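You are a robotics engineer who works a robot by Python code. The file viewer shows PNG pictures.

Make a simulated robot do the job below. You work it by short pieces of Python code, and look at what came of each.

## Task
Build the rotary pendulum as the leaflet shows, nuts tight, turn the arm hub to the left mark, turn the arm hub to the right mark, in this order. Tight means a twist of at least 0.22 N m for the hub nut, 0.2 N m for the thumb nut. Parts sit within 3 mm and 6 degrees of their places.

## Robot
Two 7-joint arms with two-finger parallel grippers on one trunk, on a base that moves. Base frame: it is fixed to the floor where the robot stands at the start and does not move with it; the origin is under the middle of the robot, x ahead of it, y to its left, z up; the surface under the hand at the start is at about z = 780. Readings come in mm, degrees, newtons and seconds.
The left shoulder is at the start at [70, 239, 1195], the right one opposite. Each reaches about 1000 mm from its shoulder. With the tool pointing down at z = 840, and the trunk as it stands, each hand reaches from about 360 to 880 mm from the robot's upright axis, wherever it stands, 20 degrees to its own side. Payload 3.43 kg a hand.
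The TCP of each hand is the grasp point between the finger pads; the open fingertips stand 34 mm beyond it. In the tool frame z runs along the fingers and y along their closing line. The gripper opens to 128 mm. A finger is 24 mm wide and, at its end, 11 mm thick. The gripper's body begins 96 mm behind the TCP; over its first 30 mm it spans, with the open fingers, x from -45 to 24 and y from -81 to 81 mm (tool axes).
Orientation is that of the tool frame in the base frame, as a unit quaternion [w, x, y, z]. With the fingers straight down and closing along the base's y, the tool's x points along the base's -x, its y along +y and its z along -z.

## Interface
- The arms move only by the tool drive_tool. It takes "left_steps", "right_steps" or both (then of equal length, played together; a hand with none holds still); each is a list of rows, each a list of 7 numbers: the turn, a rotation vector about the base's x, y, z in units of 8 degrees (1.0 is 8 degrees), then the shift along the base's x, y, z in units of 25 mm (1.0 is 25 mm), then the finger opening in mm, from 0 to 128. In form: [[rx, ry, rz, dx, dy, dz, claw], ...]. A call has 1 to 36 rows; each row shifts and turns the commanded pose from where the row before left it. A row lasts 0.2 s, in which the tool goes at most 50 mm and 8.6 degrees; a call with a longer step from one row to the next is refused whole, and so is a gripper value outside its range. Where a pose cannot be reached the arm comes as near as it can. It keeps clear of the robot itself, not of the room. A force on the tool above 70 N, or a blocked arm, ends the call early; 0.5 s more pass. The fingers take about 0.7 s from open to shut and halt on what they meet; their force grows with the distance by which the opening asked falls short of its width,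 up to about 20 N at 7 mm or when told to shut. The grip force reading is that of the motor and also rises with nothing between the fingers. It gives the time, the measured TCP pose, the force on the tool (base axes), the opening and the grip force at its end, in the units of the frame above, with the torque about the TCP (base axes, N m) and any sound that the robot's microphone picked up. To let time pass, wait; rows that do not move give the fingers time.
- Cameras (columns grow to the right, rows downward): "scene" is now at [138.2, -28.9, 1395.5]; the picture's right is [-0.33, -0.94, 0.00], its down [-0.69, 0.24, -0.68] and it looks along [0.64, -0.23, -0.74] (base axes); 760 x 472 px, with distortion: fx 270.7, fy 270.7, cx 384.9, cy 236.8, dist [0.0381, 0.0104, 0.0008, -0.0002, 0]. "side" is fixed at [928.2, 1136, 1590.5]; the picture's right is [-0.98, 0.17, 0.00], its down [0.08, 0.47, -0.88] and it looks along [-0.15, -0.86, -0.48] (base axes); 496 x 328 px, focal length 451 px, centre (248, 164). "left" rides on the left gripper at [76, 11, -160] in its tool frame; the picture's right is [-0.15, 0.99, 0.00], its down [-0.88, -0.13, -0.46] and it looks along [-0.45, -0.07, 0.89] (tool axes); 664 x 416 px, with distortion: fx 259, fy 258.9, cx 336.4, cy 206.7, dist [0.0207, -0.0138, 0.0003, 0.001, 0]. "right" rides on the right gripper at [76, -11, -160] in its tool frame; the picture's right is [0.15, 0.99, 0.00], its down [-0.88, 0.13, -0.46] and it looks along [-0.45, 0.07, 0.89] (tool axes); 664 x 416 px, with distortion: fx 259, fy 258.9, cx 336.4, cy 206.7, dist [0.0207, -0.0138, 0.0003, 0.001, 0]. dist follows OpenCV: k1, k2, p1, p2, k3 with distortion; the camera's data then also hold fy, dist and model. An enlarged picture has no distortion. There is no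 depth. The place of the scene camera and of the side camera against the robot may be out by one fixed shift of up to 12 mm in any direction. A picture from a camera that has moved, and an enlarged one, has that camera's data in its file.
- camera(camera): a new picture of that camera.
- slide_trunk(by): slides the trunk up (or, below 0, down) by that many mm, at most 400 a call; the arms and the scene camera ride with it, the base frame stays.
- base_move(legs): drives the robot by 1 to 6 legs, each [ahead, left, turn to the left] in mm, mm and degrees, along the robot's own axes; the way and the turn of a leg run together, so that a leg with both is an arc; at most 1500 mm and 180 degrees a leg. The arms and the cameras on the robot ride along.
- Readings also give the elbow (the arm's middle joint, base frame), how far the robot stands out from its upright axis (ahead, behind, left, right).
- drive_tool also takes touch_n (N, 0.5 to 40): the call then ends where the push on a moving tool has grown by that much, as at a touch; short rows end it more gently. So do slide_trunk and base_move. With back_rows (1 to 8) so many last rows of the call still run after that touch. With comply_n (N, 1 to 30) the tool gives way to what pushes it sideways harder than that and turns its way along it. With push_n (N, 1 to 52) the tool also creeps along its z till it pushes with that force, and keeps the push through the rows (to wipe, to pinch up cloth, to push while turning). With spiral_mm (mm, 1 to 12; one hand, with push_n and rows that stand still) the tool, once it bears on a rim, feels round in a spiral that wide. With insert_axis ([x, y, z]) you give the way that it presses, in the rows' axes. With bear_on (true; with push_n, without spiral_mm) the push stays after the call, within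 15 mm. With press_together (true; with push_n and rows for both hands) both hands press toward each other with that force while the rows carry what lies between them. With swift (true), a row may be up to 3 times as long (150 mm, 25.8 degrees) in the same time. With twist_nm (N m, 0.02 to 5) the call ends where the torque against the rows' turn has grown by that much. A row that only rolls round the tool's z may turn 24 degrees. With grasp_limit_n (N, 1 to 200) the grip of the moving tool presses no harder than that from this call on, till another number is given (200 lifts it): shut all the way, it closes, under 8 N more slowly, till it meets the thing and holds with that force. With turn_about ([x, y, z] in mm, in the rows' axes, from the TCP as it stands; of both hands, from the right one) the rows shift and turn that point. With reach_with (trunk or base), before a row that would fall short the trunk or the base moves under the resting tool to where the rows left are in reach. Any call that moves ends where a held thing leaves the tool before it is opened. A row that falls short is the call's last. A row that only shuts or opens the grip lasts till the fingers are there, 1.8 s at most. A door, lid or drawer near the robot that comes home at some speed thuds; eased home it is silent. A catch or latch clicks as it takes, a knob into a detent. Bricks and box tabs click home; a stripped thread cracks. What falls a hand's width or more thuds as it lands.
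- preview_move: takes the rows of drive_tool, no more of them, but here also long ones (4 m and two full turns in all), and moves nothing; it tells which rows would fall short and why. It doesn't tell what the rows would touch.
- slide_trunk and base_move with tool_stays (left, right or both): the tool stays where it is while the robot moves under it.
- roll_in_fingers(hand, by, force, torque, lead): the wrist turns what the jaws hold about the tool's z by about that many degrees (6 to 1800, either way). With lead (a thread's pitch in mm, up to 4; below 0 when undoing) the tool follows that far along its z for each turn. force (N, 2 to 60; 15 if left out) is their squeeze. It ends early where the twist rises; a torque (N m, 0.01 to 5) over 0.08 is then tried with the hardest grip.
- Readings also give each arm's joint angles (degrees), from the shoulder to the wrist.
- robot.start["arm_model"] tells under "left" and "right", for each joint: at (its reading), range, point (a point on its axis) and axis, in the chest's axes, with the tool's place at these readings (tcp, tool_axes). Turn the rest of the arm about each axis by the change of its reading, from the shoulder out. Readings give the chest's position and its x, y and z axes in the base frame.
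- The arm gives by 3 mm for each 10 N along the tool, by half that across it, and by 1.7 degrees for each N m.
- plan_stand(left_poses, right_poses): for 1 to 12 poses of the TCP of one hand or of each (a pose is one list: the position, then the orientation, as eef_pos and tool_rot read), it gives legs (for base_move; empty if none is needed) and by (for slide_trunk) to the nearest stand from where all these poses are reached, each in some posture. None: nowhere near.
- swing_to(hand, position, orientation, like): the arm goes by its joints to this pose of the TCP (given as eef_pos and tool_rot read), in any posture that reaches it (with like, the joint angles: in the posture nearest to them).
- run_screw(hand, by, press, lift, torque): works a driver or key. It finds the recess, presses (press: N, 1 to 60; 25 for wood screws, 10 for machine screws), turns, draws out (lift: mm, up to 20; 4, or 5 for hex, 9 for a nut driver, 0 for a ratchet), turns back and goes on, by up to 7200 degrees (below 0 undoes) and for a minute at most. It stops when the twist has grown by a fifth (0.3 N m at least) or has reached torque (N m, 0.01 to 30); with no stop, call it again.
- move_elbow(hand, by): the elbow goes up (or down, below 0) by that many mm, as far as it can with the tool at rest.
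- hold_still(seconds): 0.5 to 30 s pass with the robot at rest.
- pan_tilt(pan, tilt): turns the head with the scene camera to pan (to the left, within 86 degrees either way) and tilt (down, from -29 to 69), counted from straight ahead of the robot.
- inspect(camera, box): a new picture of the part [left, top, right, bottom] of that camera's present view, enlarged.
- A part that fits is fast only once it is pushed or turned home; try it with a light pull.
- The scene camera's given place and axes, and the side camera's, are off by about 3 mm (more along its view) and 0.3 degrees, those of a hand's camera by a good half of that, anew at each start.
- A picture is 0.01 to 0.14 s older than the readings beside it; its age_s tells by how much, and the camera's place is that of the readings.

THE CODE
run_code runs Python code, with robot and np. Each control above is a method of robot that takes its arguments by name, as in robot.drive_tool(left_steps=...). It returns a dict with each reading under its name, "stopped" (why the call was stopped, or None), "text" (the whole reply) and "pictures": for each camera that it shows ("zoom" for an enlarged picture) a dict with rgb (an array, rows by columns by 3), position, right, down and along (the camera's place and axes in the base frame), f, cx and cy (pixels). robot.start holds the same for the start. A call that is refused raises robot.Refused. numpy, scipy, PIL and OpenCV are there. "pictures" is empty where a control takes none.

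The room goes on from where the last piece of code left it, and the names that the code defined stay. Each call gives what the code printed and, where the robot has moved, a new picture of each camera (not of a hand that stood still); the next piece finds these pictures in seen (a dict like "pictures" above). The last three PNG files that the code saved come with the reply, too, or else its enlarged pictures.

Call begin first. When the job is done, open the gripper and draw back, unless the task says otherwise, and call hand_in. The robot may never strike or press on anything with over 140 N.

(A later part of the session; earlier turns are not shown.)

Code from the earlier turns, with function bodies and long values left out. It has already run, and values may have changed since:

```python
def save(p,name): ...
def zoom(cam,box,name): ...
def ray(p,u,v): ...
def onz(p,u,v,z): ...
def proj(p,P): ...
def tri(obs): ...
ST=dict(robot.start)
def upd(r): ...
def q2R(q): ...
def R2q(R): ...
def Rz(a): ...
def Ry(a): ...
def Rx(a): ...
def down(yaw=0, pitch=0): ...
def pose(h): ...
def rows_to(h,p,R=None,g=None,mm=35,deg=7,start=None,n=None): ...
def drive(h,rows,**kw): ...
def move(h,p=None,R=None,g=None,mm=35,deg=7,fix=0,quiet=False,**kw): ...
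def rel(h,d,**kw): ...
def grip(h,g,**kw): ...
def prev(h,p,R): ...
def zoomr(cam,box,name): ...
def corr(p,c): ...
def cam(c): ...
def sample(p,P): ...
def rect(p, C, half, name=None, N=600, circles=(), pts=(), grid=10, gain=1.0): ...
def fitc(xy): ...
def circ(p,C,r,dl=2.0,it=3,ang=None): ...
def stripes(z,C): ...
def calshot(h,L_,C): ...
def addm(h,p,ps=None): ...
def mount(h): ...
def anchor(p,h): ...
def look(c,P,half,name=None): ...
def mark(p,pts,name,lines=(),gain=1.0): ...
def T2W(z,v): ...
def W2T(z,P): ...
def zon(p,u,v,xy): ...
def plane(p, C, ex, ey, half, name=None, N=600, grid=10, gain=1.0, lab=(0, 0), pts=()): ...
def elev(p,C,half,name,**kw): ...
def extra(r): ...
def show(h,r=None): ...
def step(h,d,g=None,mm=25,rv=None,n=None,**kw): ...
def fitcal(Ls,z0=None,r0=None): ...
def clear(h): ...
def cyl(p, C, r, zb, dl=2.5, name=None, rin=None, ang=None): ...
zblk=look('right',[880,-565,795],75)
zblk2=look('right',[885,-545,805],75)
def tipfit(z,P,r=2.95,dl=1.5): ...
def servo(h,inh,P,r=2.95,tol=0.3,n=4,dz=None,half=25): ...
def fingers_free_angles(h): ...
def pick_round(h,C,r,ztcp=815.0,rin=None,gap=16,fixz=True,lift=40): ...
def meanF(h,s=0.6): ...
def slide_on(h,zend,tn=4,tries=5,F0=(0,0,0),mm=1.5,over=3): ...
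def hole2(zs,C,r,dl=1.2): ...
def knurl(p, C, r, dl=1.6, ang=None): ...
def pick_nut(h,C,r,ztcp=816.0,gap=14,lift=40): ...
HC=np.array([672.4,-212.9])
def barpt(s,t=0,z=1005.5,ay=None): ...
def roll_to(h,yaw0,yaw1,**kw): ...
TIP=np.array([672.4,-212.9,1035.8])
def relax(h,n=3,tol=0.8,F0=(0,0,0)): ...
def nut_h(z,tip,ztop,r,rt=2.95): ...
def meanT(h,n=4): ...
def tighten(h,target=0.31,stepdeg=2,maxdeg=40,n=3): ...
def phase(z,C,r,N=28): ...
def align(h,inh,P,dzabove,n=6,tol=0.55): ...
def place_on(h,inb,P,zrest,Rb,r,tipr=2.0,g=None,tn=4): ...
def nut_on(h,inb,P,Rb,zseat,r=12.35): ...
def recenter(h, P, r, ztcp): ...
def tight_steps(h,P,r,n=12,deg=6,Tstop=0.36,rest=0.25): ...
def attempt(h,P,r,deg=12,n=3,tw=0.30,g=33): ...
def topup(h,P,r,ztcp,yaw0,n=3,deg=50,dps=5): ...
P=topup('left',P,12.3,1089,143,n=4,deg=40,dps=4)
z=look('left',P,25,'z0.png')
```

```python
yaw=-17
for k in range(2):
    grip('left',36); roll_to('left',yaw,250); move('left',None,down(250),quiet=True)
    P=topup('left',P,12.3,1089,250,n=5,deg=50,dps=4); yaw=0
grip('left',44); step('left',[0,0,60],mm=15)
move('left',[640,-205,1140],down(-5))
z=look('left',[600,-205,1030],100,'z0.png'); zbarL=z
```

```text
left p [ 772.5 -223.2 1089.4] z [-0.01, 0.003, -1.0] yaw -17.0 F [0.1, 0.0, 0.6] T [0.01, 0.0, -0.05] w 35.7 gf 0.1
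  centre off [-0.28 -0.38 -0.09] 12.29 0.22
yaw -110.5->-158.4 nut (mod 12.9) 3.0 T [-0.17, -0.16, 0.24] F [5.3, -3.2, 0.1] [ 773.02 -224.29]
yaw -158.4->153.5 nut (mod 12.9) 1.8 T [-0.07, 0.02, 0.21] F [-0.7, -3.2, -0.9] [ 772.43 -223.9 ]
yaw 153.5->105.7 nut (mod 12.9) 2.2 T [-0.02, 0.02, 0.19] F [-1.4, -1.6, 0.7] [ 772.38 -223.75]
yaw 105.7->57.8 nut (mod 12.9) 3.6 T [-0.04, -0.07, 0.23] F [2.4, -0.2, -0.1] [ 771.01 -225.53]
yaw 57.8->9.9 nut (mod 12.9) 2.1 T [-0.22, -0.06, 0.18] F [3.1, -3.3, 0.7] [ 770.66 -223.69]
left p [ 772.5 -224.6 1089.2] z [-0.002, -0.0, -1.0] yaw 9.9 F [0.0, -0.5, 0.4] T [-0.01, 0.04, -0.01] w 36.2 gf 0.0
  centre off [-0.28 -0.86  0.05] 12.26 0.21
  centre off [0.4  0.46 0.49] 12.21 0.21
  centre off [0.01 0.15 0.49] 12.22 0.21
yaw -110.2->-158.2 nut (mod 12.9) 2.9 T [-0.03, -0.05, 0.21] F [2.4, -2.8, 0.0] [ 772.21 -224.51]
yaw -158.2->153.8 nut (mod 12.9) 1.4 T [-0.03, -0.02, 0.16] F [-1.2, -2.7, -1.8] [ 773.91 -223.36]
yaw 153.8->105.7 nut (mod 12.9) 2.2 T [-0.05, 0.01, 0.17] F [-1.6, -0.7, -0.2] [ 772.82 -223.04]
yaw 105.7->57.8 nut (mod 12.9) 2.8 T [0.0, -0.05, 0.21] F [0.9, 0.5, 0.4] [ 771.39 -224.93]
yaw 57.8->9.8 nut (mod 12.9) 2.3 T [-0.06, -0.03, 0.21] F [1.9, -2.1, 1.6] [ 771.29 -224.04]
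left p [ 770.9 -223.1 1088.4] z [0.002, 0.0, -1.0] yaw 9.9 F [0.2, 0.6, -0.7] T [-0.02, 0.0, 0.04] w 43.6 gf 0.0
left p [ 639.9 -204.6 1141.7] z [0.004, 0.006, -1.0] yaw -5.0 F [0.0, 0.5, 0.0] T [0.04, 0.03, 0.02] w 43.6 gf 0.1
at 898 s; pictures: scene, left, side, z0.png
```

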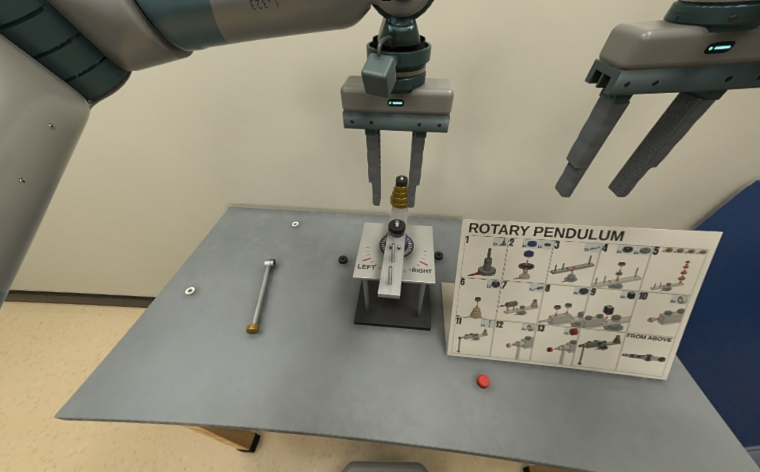

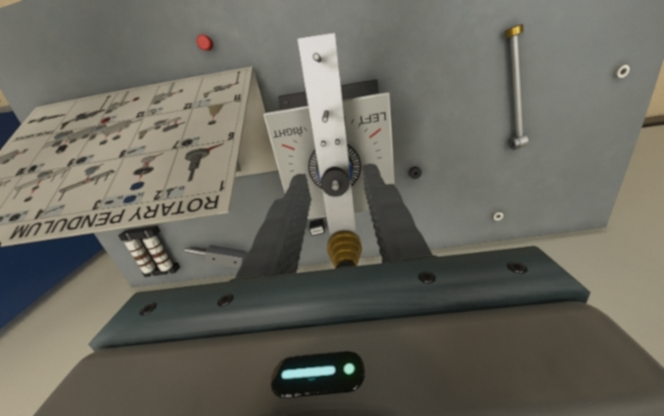

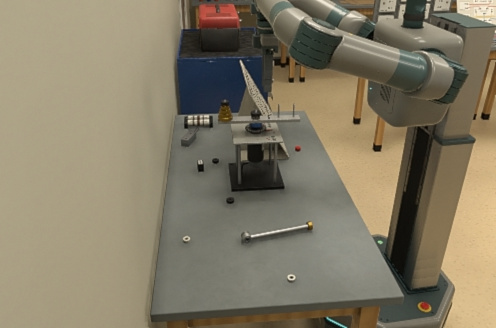

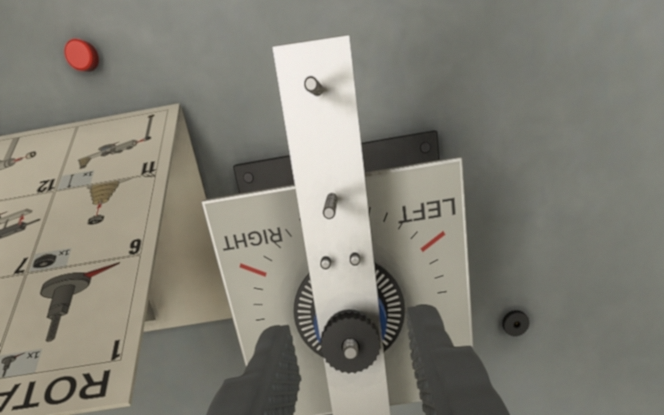

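```python
def studs(h,name=None):
    out=[]
    for s in (125,74):
        P0=barpt(s,0,1055.5); z=look(h,P0,25); C,r1,e=circ(z,P0,2.0,1.5); C,r1,e=circ(z,C,2.0,0.7); out.append(C); print('  stud',s,C,r1,e)
        if name: rect(z,P0,10,name%s,N=400,grid=2,circles=[(C[0],C[1],r1)])
    return out
A=onz(z,273,46,1005.5); B=onz(z,350,35,1005.5); M=(A+B)/2; AY=np.degrees(np.arctan2(*(HC-M[:2])[::-1])); print(M,AY)
SS=studs('left')
move('left',[600,150,1150],down(0),quiet=True)
_=rect(zblk2,[885,-545,810],75,'z0.png')
_=rect(zblk,[885,-545,810],75,'z1.png')
save(zblk2,'z2.png')
```

```text
[ 529.53 -197.62 1005.5 ] -6.104261892020846
  stud 125 [ 548.73 -199.99 1055.5 ] 2.36 0.097
  stud 74 [ 598.55 -205.32 1055.5 ] 2.29 0.093
at 901 s; pictures: scene, left, side, z0.png, z1.png, z2.png
```

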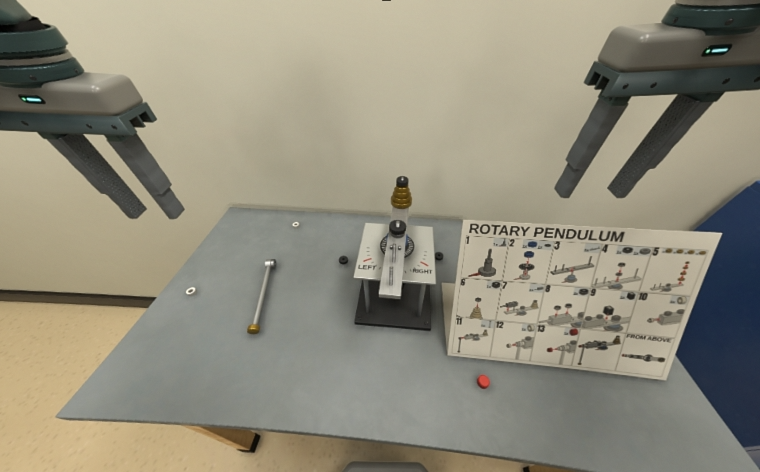

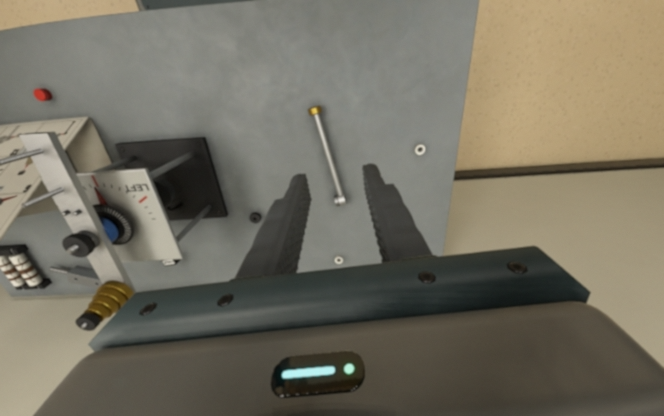

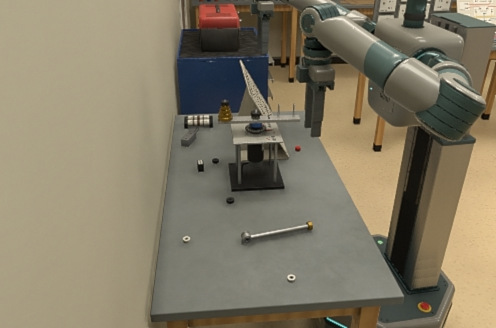

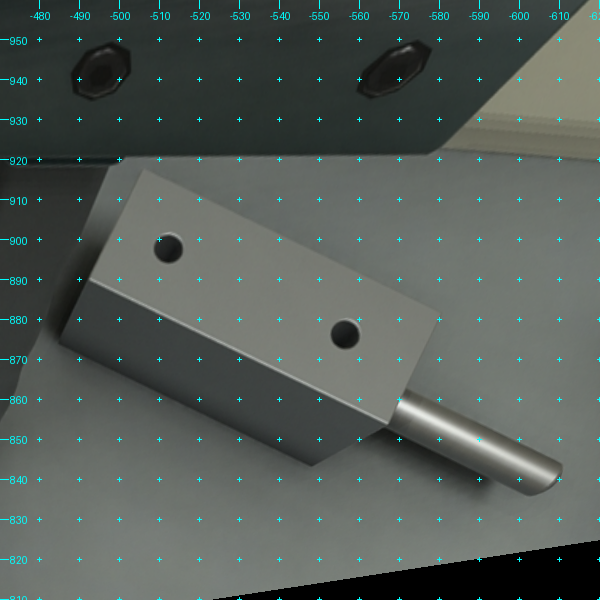

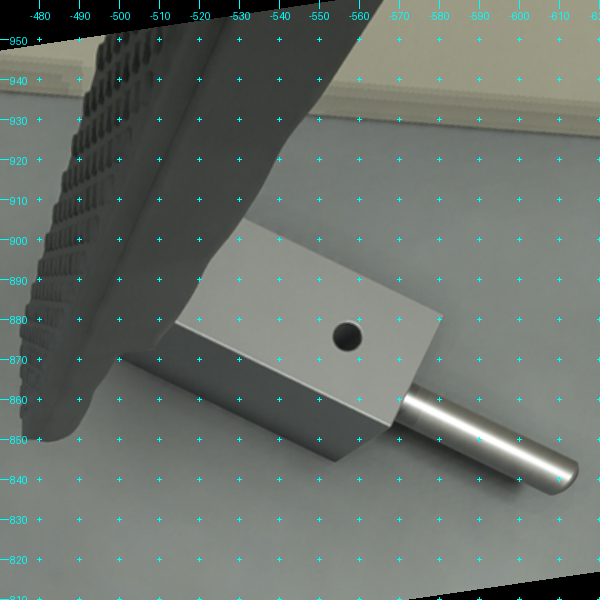

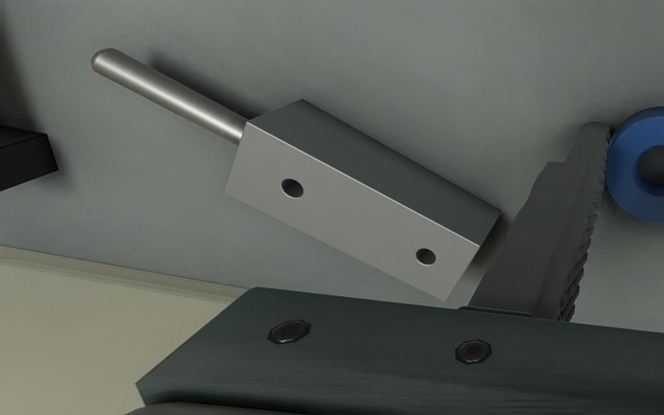

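```python
RB=down(-116,-20); print(RB.apply([0,0,1]),RB.apply([1,0,0]))
G=np.array([883,-543,794.]); gp=np.array([0,0,28.])
PB=G-RB.apply(gp); print(PB)
move('right',[760,-520,1170],down(-60,-10),g=60,quiet=True)
move('right',PB+[-10,0,300],RB); clear('right')
prev('right',PB,RB)
move('right',PB+[-10,0,140],RB,mm=20); clear('right')
r=upd(robot.move_elbow(hand='right',by=100)); extra(r); clear('right')
zk=look('right',[880,-550,808],75)
_=rect(zk,[880,-550,808],75,'z0.png',N=800)
zs=look('side',[860,-600,950],200,'z1.png')
```

```text
[ 0.15  0.31 -0.94] [0.41 0.84 0.34]
[ 878.8  -551.61  820.31]
right p [ 867.3 -549.9 1120.8] z [0.144, 0.301, -0.942] yaw -116.1 F [-0.1, 0.0, -0.3] T [-0.03, -0.03, -0.01] w 59.4 gf 0.1
elbow [ 504.  -711.9 1295.4] forearm axis to leaflet edge 250
every row is in reach
right p [ 868.2 -552.4  959.6] z [0.154, 0.3, -0.941] yaw -116.1 F [0.2, 0.4, 0.3] T [-0.01, -0.02, -0.01] w 59.4 gf 0.0
elbow [ 508.9 -727.  1220. ] forearm axis to leaflet edge 142
elbow [ 522.8 -681.7 1318.7] forearm axis to leaflet edge 187
at 910 s; pictures: scene, right, side, z0.png, z1.png
```

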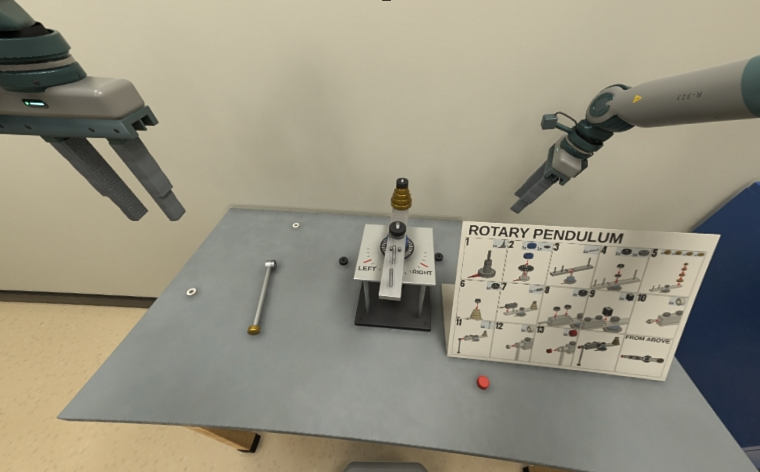

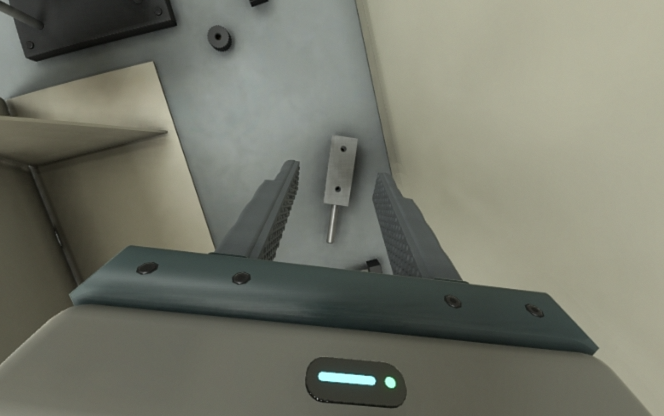

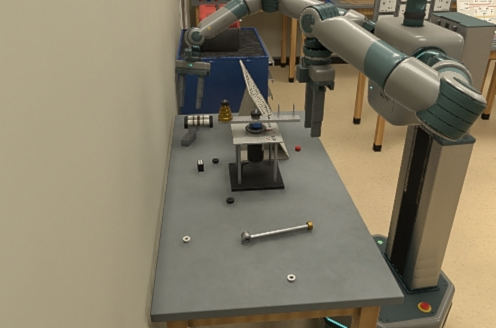

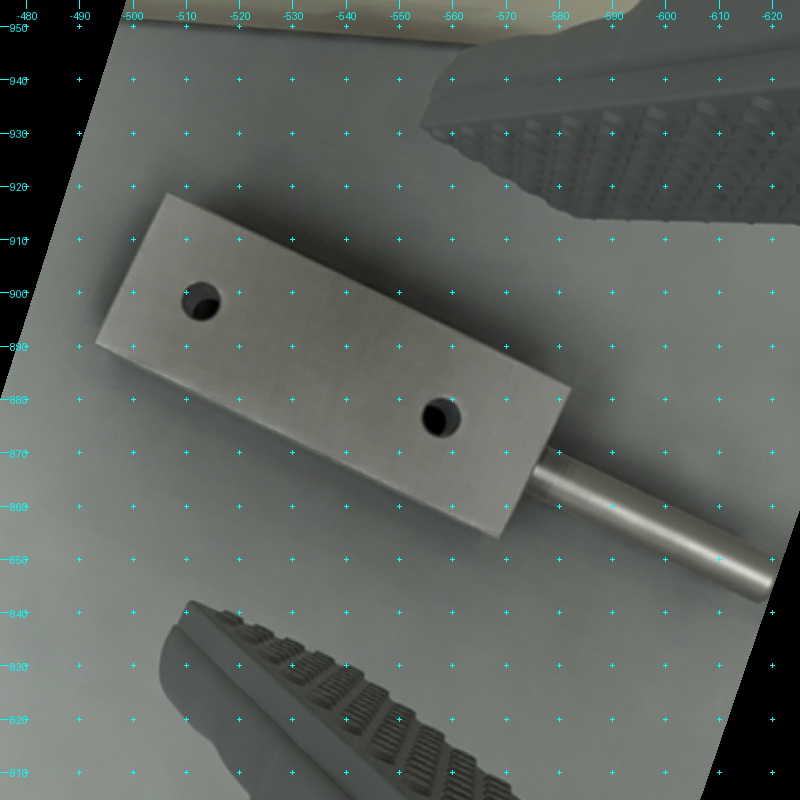

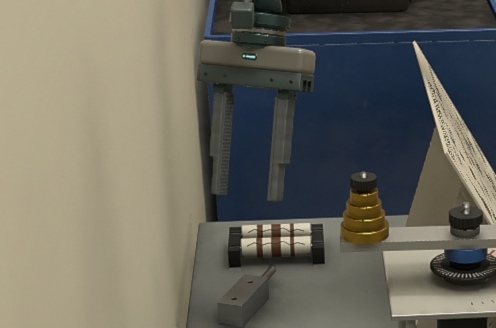

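```python
RB=down(-115.75,-20)
h1=circ(zk,[898.4,-512.8,808],3.7,0.8); h2=circ(zk,[876.6,-557.9,808],3.7,0.8); print(h1,h2)
u=(h2[0]-h1[0]); u/=np.linalg.norm(u); G=(h1[0]+h2[0])/2+9*u; G[2]=794; PB=G-RB.apply(gp); print(PB)
move('right',PB+[0,0,60],RB,mm=10,g=54,touch_n=5); clear('right')
r=upd(robot.move_elbow(hand='right',by=100)); extra(r); d=clear('right')
zk=look('right',G,50); h1=circ(zk,h1[0],3.7,1.5); h2=circ(zk,h2[0],3.7,1.5); print(h1,h2)
u=(h2[0]-h1[0]); u/=np.linalg.norm(u); G=(h1[0]+h2[0])/2+9*u; G[2]=794
dd=G-T2W(zk,gp); print(dd)
step('right',dd+[0,0,28],mm=5,touch_n=4); d=clear('right'); show('right')
```

```text
(array([ 898.51, -512.65,  808.  ]), 3.65, 0.049) (array([ 876.68, -557.83,  808.  ]), 3.66, 0.049)
[ 879.52 -551.97  820.31]
right p [ 880.9 -551.3  880.5] z [0.148, 0.309, -0.939] yaw -115.6 F [-0.2, 0.0, -0.1] T [0.0, 0.01, 0.0] w 53.6 gf 0.1
elbow [ 533.5 -692.9 1232.8] forearm axis to leaflet edge 117
   >> right hand out of reach, approached as far as the arm can: row 1
elbow [ 549.6 -664.2 1272.6] forearm axis to leaflet edge 137
(array([ 898.84, -512.91,  808.  ]), 3.67, 0.051) (array([ 876.99, -558.1 ,  808.  ]), 3.54, 0.047)
[ -1.08  -1.94 -60.2 ]
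elbow [ 546.6 -681.5 1229.7] forearm axis to leaflet edge 104
right p [ 877.5 -554.1  849.2] z [0.148, 0.309, -0.939] yaw -115.6 F [0.5, -0.7, -0.3] T [0.02, 0.02, -0.04] w 53.6 gf 0.0
at 917 s; pictures: scene, right, side, 1395_zoom.png
```

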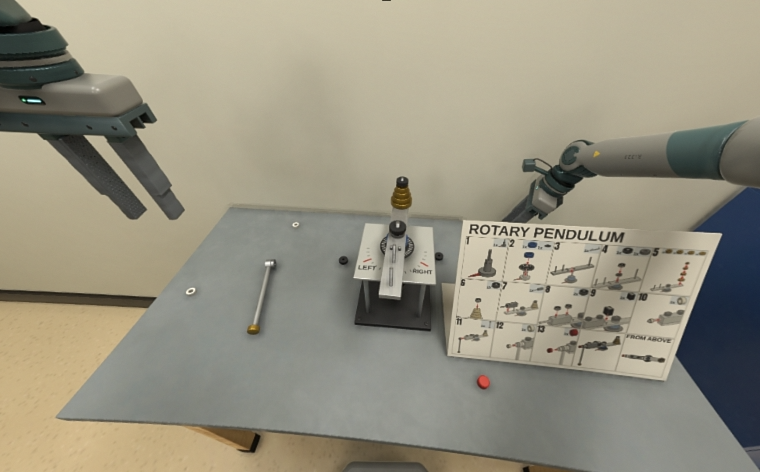

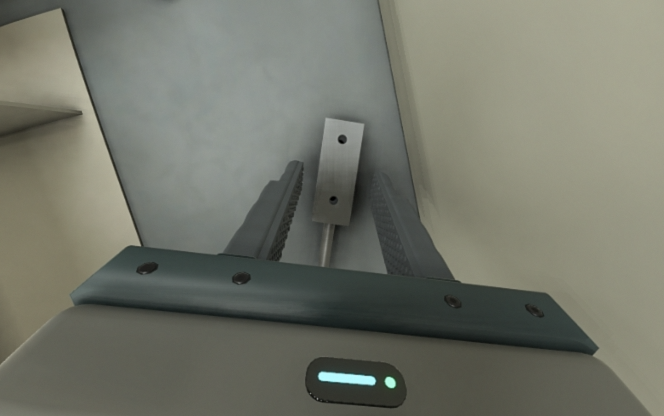

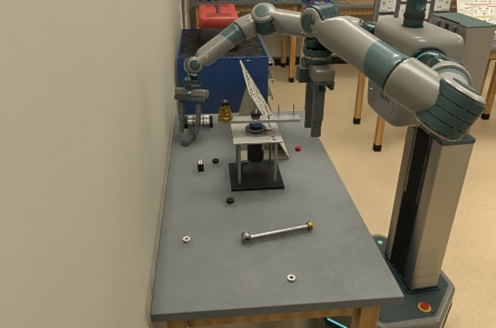

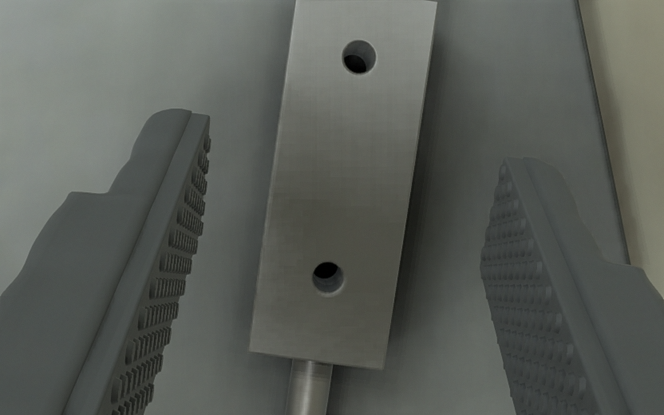

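```python
r=upd(robot.move_elbow(hand='right',by=100)); extra(r); d=clear('right')
zk=look('right',G,50); h1=circ(zk,h1[0],3.7,1.5); h2=circ(zk,h2[0],3.7,1.5)
u=(h2[0]-h1[0]); u/=np.linalg.norm(u); G=(h1[0]+h2[0])/2+9*u; G[2]=794
dd=G-T2W(zk,gp); print(dd)
step('right',dd,mm=7,touch_n=4); d=clear('right'); show('right')
grip('right',0)
zk=look('right',G,45,'z0.png'); h1=circ(zk,h1[0],3.7,2); h2=circ(zk,h2[0],3.7,2); print(h1,h2)
inH1=W2T(zk,h1[0]); inH2=W2T(zk,h2[0]); inUp=zk['Rt'].inv().apply([0,0,1]); print(inH1,inH2,inUp); RBpick=zk['Rt']; upick=h2[0]-h1[0]
step('right',[-6,0,50],mm=10); clear('right')
zk2=look('right',G+[0,0,50],45,'z1.png'); print(meanF('right',1),ST['right_torque'])
```

```text
>> right hand out of reach, approached as far as the arm can: row 1
elbow [ 554.8 -660.2 1252.9] forearm axis to leaflet edge 116
[  0.32   1.33 -28.95]
elbow [ 556.4 -667.2 1219.6] forearm axis to leaflet edge 90
right p [ 879.  -552.5  818.6] z [0.148, 0.309, -0.939] yaw -115.6 F [-0.9, -0.6, 0.3] T [0.03, -0.02, 0.01] w 53.6 gf 0.1
right p [ 879.3 -552.8  818.4] z [0.145, 0.313, -0.939] yaw -115.6 F [0.0, -0.3, 0.9] T [-0.13, 0.02, -0.01] w 31.9 gf 19.9
(array([ 897.96, -513.25,  808.  ]), 3.71, 0.056) (array([ 876.23, -558.39,  808.  ]), 3.55, 0.045)
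[36.69 -0.03 25.63] [-10.31  -0.11   8.3 ] [ 0.35 -0.01 -0.94]
elbow [ 534.1 -691.7 1237.5] forearm axis to leaflet edge 113
[ 0.13  0.   -2.19] [0.01, -0.01, -0.02]
at 924 s; pictures: scene, right, side, z0.png, z1.png
```

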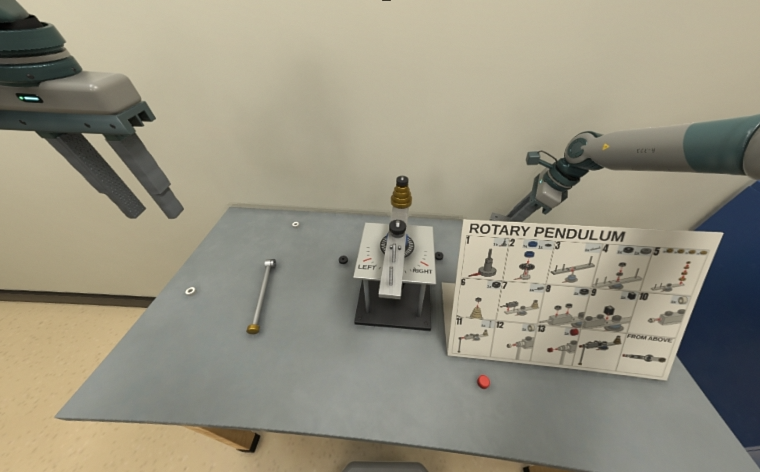

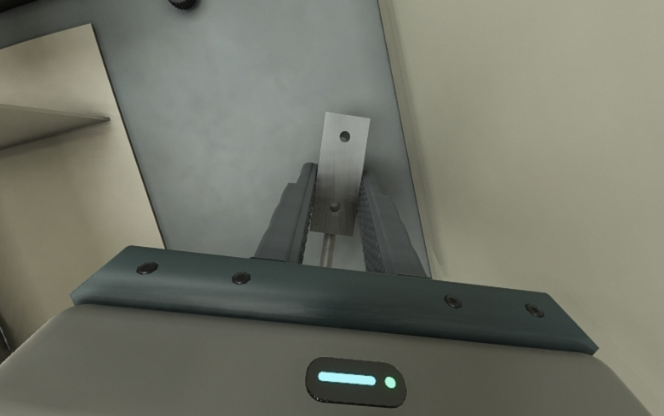

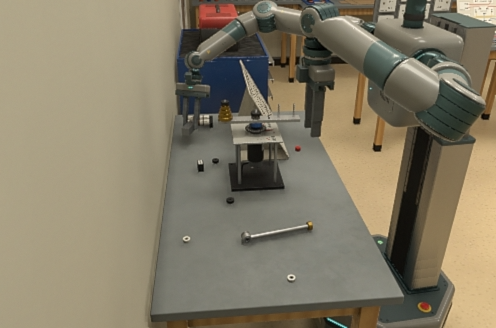

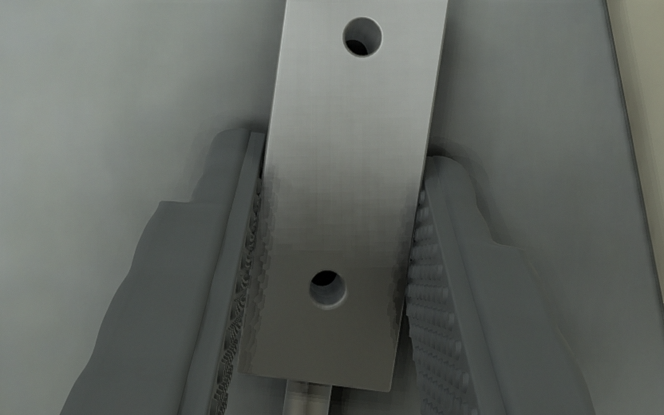

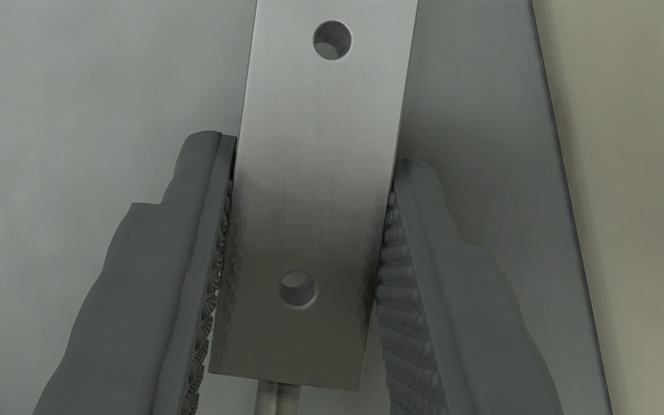

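```python
print([W2T(zk2,circ(zk2,T2W(zk2,q),3.7,1.5)[0]) for q in (inH1,inH2)])
move('right',[850,-545,1160],RB,mm=25,quiet=True)
us=SS[0]-SS[1]; dyaw=np.degrees(np.arctan2(us[1],us[0])-np.arctan2(upick[1],upick[0])); dyaw=(dyaw+180)%360-180; print(dyaw)
RP=Rz(dyaw)*RBpick
inM=(inH1+inH2)/2-28*inUp  # middle of the underside
SM=(SS[0]+SS[1])/2
move('right',[680,-360,1180],Rz(dyaw/2)*RBpick,mm=25,deg=5,quiet=True)
move('right',SM+[0,-45,60]-RP.apply(inM),RP,mm=25,deg=5)
move('right',SM+[0,-45,15]-RP.apply(inM),RP,mm=10,fix=1)
z=look('right',SM,70,'z0.png')
zl=look('left',SM,80,'z1.png')
```

```text
[array([36.54, -0.11, 25.57]), array([-10.31,  -0.11,   8.3 ])]
-70.40732863298427
right p [ 555.3 -245.  1154.9] z [0.344, -0.026, -0.939] yaw 174.2 F [0.3, -0.6, -2.6] T [0.04, 0.02, -0.02] w 31.9 gf 20.2
right p [ 555.4 -245.7 1111.7] z [0.345, -0.037, -0.938] yaw 174.2 F [-0.1, -0.1, -1.9] T [-0.03, 0.06, -0.03] w 31.9 gf 20.3
at 935 s; pictures: scene, right, side, z0.png, z1.png
```

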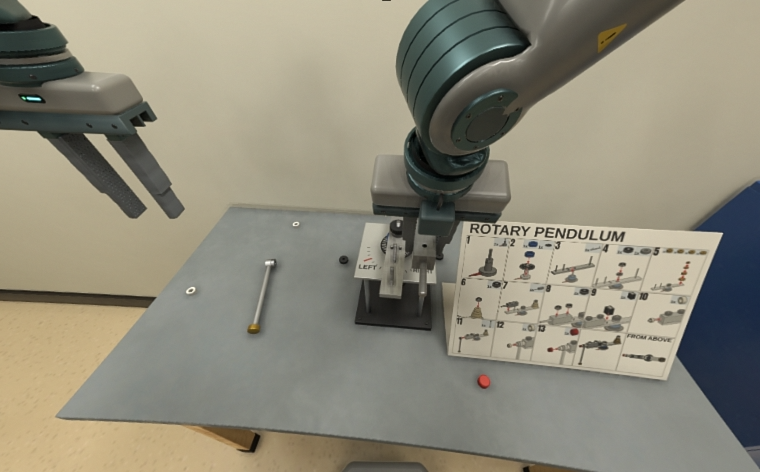

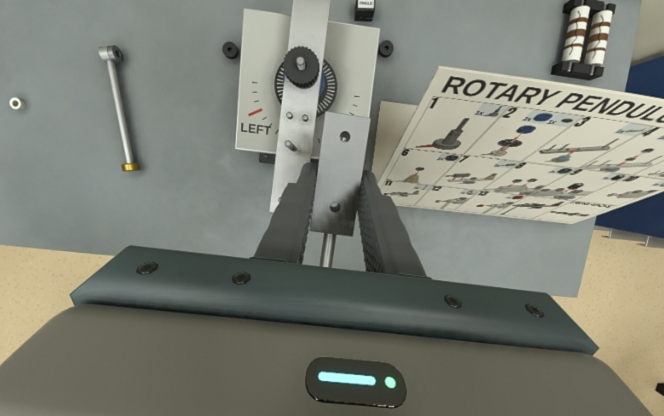

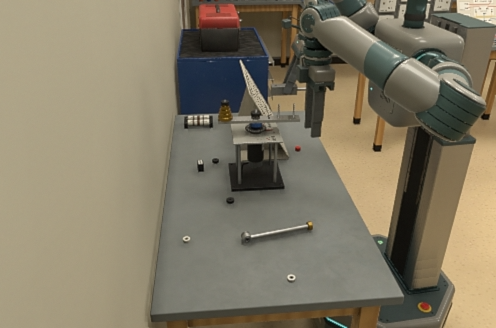

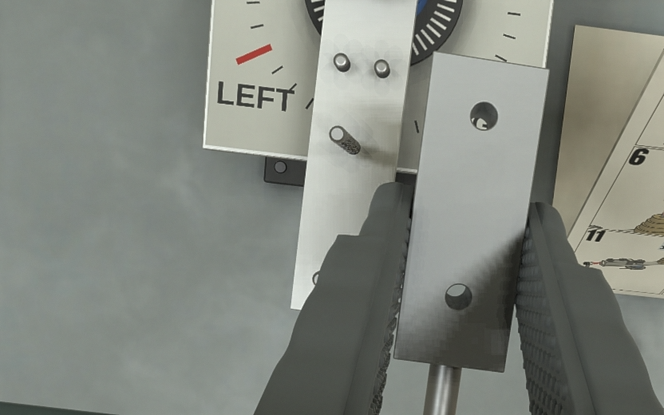

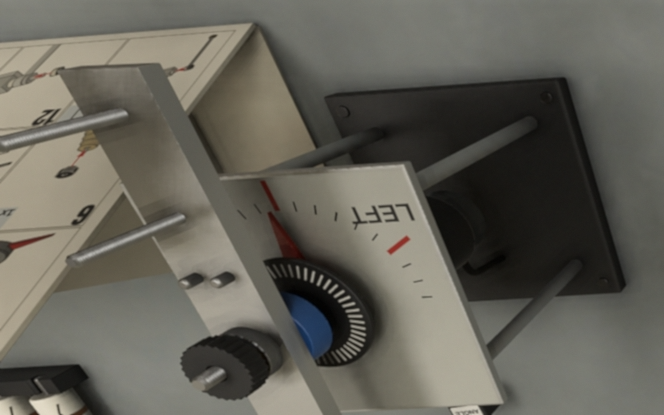

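```python
z=look('right',[630,-208,1040],50); s1=circ(z,SS[1],2.0,1.2); ht=circ(z,TIP,2.95,1.5); print(s1,ht); refv=s1[0]-ht[0]; print(refv)
print('up',z['Rt'].apply(inUp))
z=align('right',inM,SM,4)
z=look('right',[630,-208,1040],50); ht=circ(z,TIP,2.95,1.5); print('hub tip',ht,'inner stud',ht[0]+refv,'inner hole',T2W(z,inH1-28*inUp),'outer hole',T2W(z,inH2-28*inUp))
z=look('right',SM,35)
for k,(q,S_) in enumerate(((inH1,SS[1]),(inH2,SS[0]))):
    Hb=T2W(z,q-28*inUp); rect(z,S_,8,'z%d.png'%k,N=400,grid=2,circles=[(Hb[0],Hb[1],3.3)],gain=1.5)
```

```text
(array([ 597.66, -204.37, 1055.5 ]), 2.31, 0.089) (array([ 672.12, -211.97, 1035.8 ]), 2.99, 0.005)
[-74.46   7.6   19.7 ]
up [0. 0. 1.]
  align d [ -0.28  44.69 -12.17]
  align d [-1.67  5.82 -1.29]
  align d [ 0.56 -0.55 -1.03]
  align d [ 0.4  -0.92 -0.78]
  align d [-0.79  0.99  0.71]
  align d [-0.37  0.57  0.5 ]
hub tip (array([ 672.58, -212.39, 1035.8 ]), 2.98, 0.004) inner stud [ 598.12 -204.79 1055.5 ] inner hole [ 598.48 -206.   1058.8 ] outer hole [ 548.66 -200.8  1058.78]
at 940 s; pictures: scene, right, side, z0.png, z1.png
```

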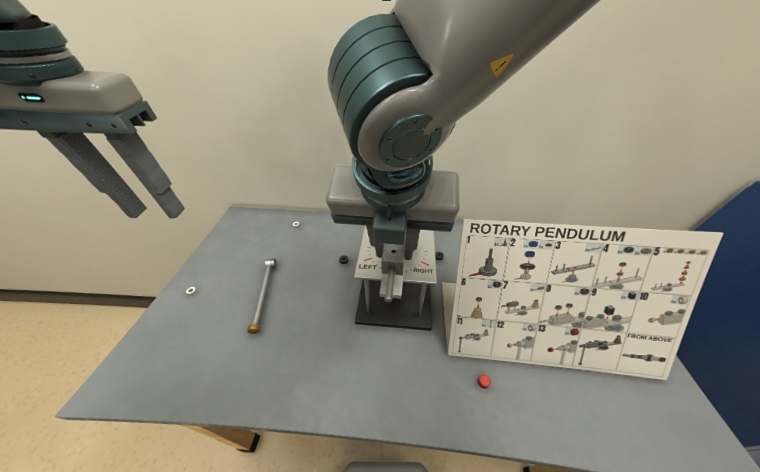

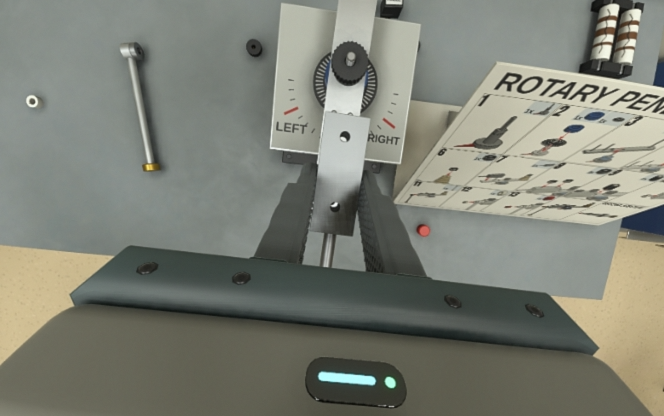

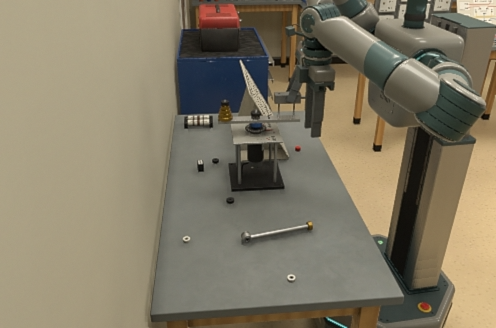

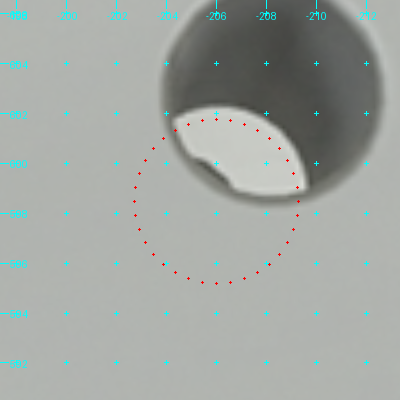

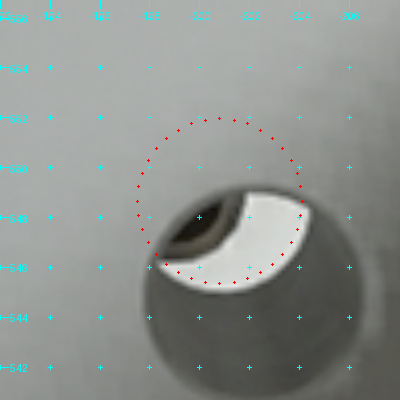

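```python
def holes_view():
    z=look('right',[630,-208,1040],50); ht=circ(z,TIP,2.95,1.5); print('inner stud - hole',ht[0]+refv-T2W(z,inH1-28*inUp))
    z=look('right',SM,35)
    for k,(q,S_) in enumerate(((inH1,SS[1]),(inH2,SS[0]))):
        Hb=T2W(z,q-28*inUp); rect(z,[Hb[0],Hb[1],1055],8,'z%d.png'%k,N=400,grid=2,circles=[(Hb[0],Hb[1],3.0)],gain=1.5)
step('right',[0,1.6,-1.5]); holes_view()
```

```text
inner stud - hole [-0.54 -0.88 -2.26]
at 941 s; pictures: scene, side, z0.png, z1.png
```

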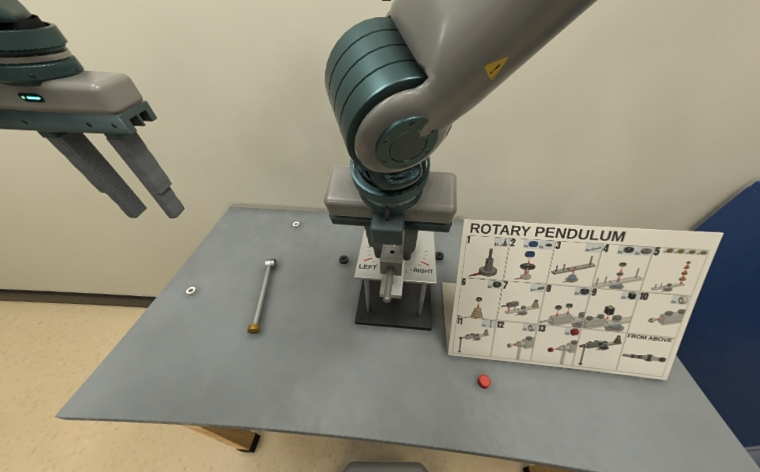

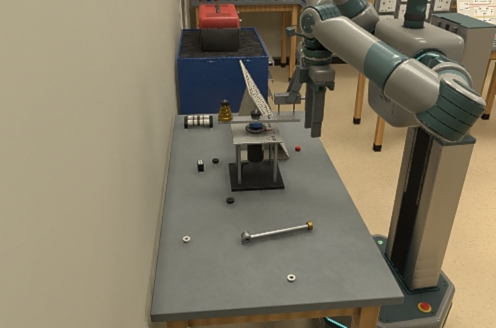

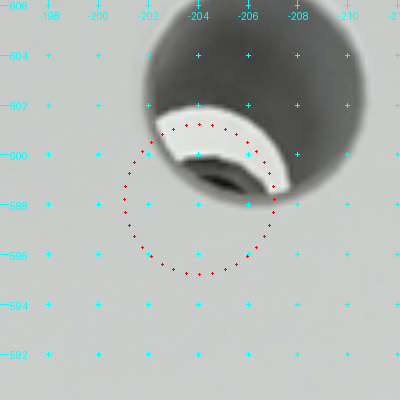

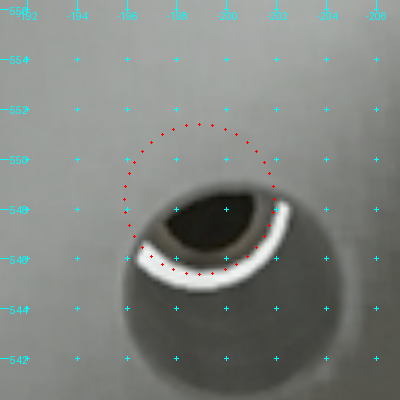

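```python
step('right',[-0.45,-0.25,0]); F0=meanF('right',1); print(F0)
zend=1005.5-RP.apply(inM)[2]; print(zend)
ok=slide_on('right',zend,F0=F0,tn=5); print(ok); show('right')
z=look('right',SM,45,'z0.png')
z=look('left',SM-[0,0,30],70,'z1.png')
```

```text
[-0.04  0.   -2.38]
1044.8571013858395
   >> stopped in row 23 (right hand): the force on the tool changed by as much as was asked; the commanded pose now lies on the row's line, as far along as the tool got
  at [ 554.4 -199.6 1044.9] to go 0.0 F [ 0.24 -0.21  2.28]
True
right p [ 554.4 -199.6 1044.9] z [0.343, -0.037, -0.939] yaw 174.2 F [0.1, -0.4, -0.6] T [0.01, 0.07, 0.02] w 31.9 gf 20.2
at 948 s; pictures: scene, right, side, z0.png, z1.png
```

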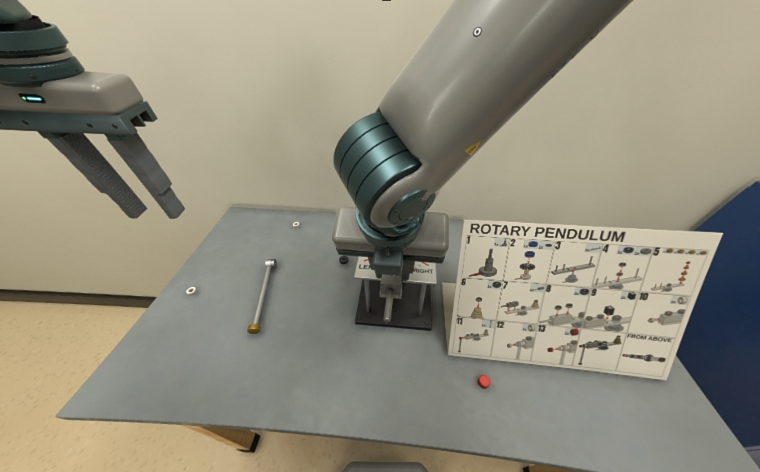

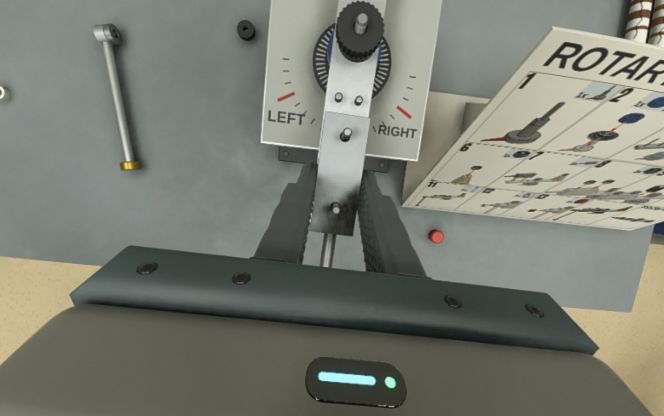

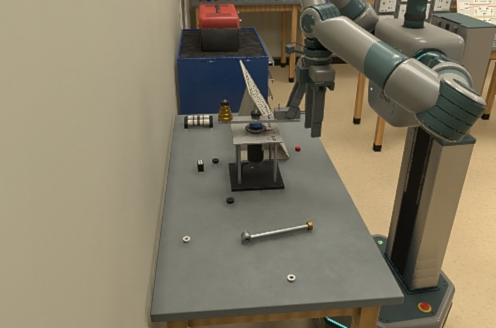

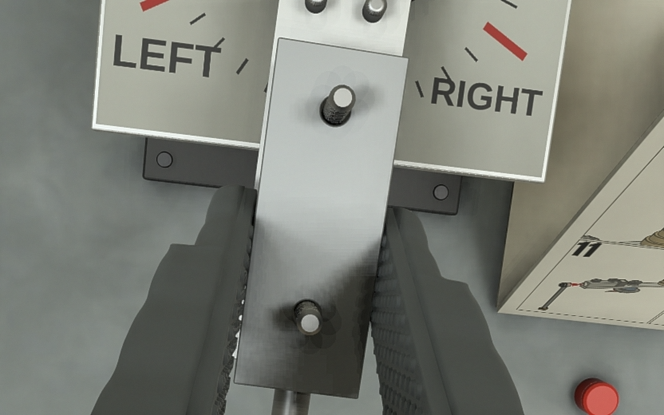

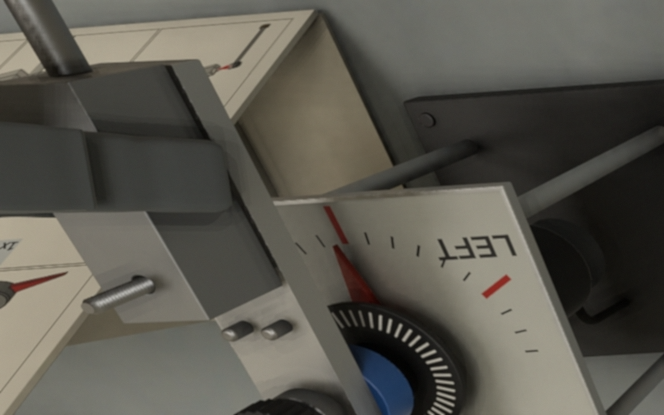

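```python
grip('right',52); step('right',[-10,0,110],mm=15)
move('right',[700,-340,1180],down(-200),mm=25,quiet=True)
r=upd(robot.slide_trunk(by=120)); extra(r)
RN=down(-225)
move('right',[805,-352,1140],RN,g=48); clear('right')
prev('right',[797,-345,816],RN)
move('right',[803,-351,960],RN,mm=12,touch_n=5); clear('right')
r=upd(robot.move_elbow(hand='right',by=80)); extra(r); clear('right')
z=look('right',[797,-345,793],30); print(knurl(z,[797.7,-345,793],12.3,2.5)); _=rect(z,[797,-345,793],25,'z0.png',grid=5,gain=1.5)
zs=look('side',[760,-330,1000],200,'z1.png')
```

```text
right p [ 554.3 -199.4 1045.1] z [0.349, -0.037, -0.936] yaw 174.2 F [1.1, 0.0, 0.0] T [-0.01, 0.02, 0.02] w 51.6 gf 0.0
right p [ 801.8 -353.3 1140. ] z [0.001, -0.003, -1.0] yaw 135.1 F [-0.2, 0.1, 0.0] T [-0.02, -0.01, -0.02] w 47.5 gf 0.1
elbow [ 564.4 -579.1 1479. ] forearm axis to leaflet edge 340
every row is in reach
right p [ 805.8 -351.1  961.3] z [0.003, 0.001, -1.0] yaw 135.0 F [0.1, 0.2, 0.2] T [0.01, -0.02, 0.0] w 47.5 gf 0.1
elbow [ 599.4 -569.2 1361.9] forearm axis to leaflet edge 191
   >> right hand out of reach, approached as far as the arm can: row 1
elbow [ 604.2 -515.6 1422.7] forearm axis to leaflet edge 191
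(array([ 798.6, -342. ,  793. ]), 12.41, 0.21)
at 966 s; pictures: scene, right, left, side, z0.png, z1.png
```

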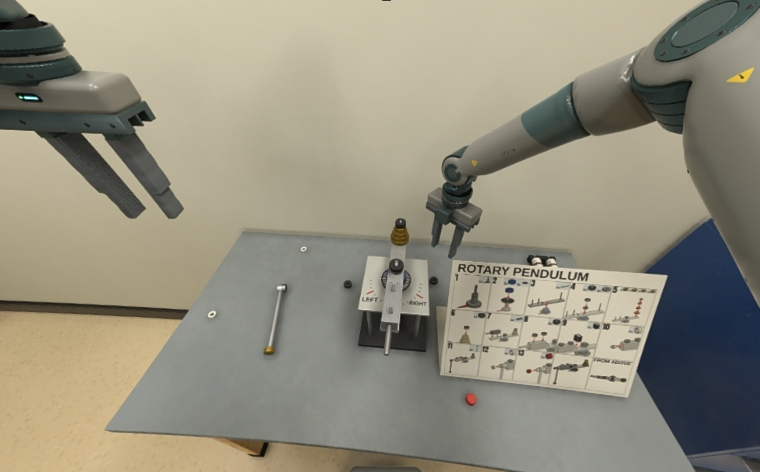

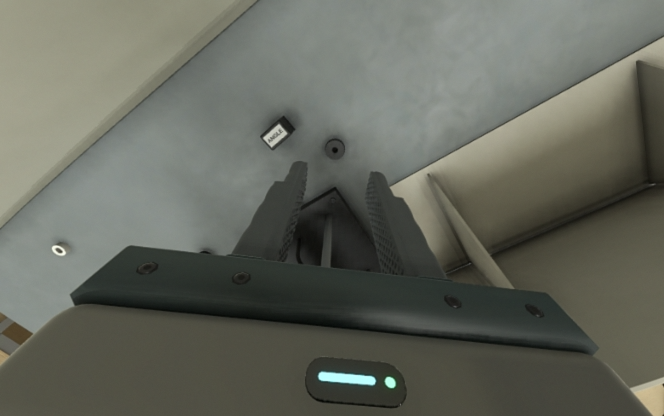

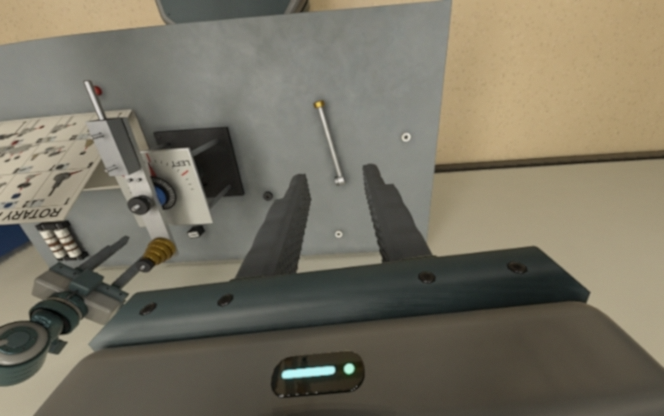

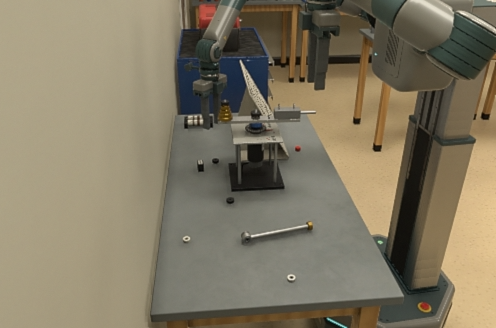

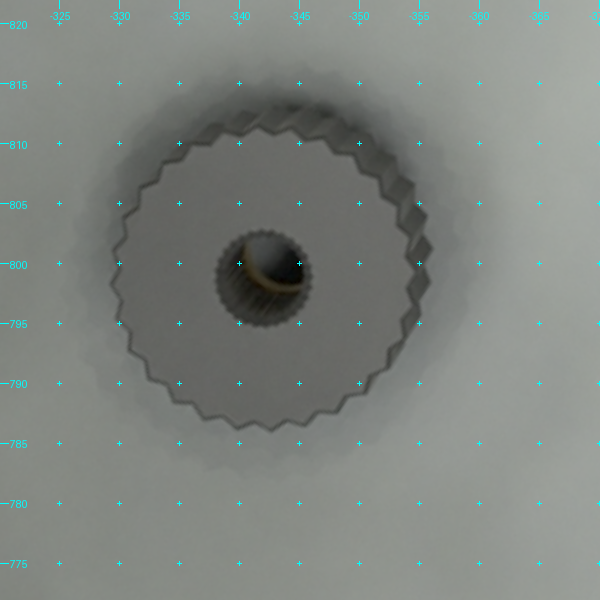

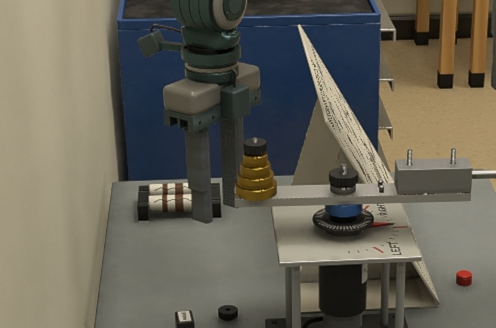

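```python
move('right',[800,-344,860],RN,mm=6,touch_n=4); d=clear('right')
if not ST['stopped']:
    r=upd(robot.move_elbow(hand='right',by=60)); extra(r); clear('right')
    zsn3=look('right',[853,-308,800],35,'z1.png')
    inh=pick_nut('right',[798.5,-342.3,793],12.35,ztcp=816.5,lift=30); clear('right')
```

```text
right p [ 800.3 -344.3  858. ] z [-0.003, -0.007, -1.0] yaw 135.1 F [0.0, 0.0, 0.7] T [0.03, -0.06, -0.01] w 47.5 gf 0.1
elbow [ 607.  -549.1 1289.8] forearm axis to leaflet edge 119
elbow [ 618.4 -501.7 1340.5] forearm axis to leaflet edge 126
  seen [ 798.36 -341.64  793.  ] 12.31 0.2 tcp [ 800.   -344.82  857.94]
  seen [ 798.64 -342.52  793.  ] 12.3 0.2 tcp [ 798.03 -342.17  837.96]
  seen [ 798.73 -341.58  793.  ] 12.31 0.2 tcp [ 798.77 -342.14  822.84]
  off [-0.17  0.57 -0.  ]
  off [-0.34 -0.27 -0.  ]
right p [ 798.4 -341.   816.9] z [-0.003, -0.003, -1.0] yaw 135.1 F [0.2, -0.3, 0.6] T [0.0, 0.0, -0.02] w 24.6 gf 19.8
  held [ 798.35 -340.92  793.  ] 12.38 0.2 inh [-0.33 -0.04 23.41]
elbow [ 609.6 -549.7 1278.2] forearm axis to leaflet edge 111
at 978 s; pictures: scene, right, side, z1.png, z0.png
```

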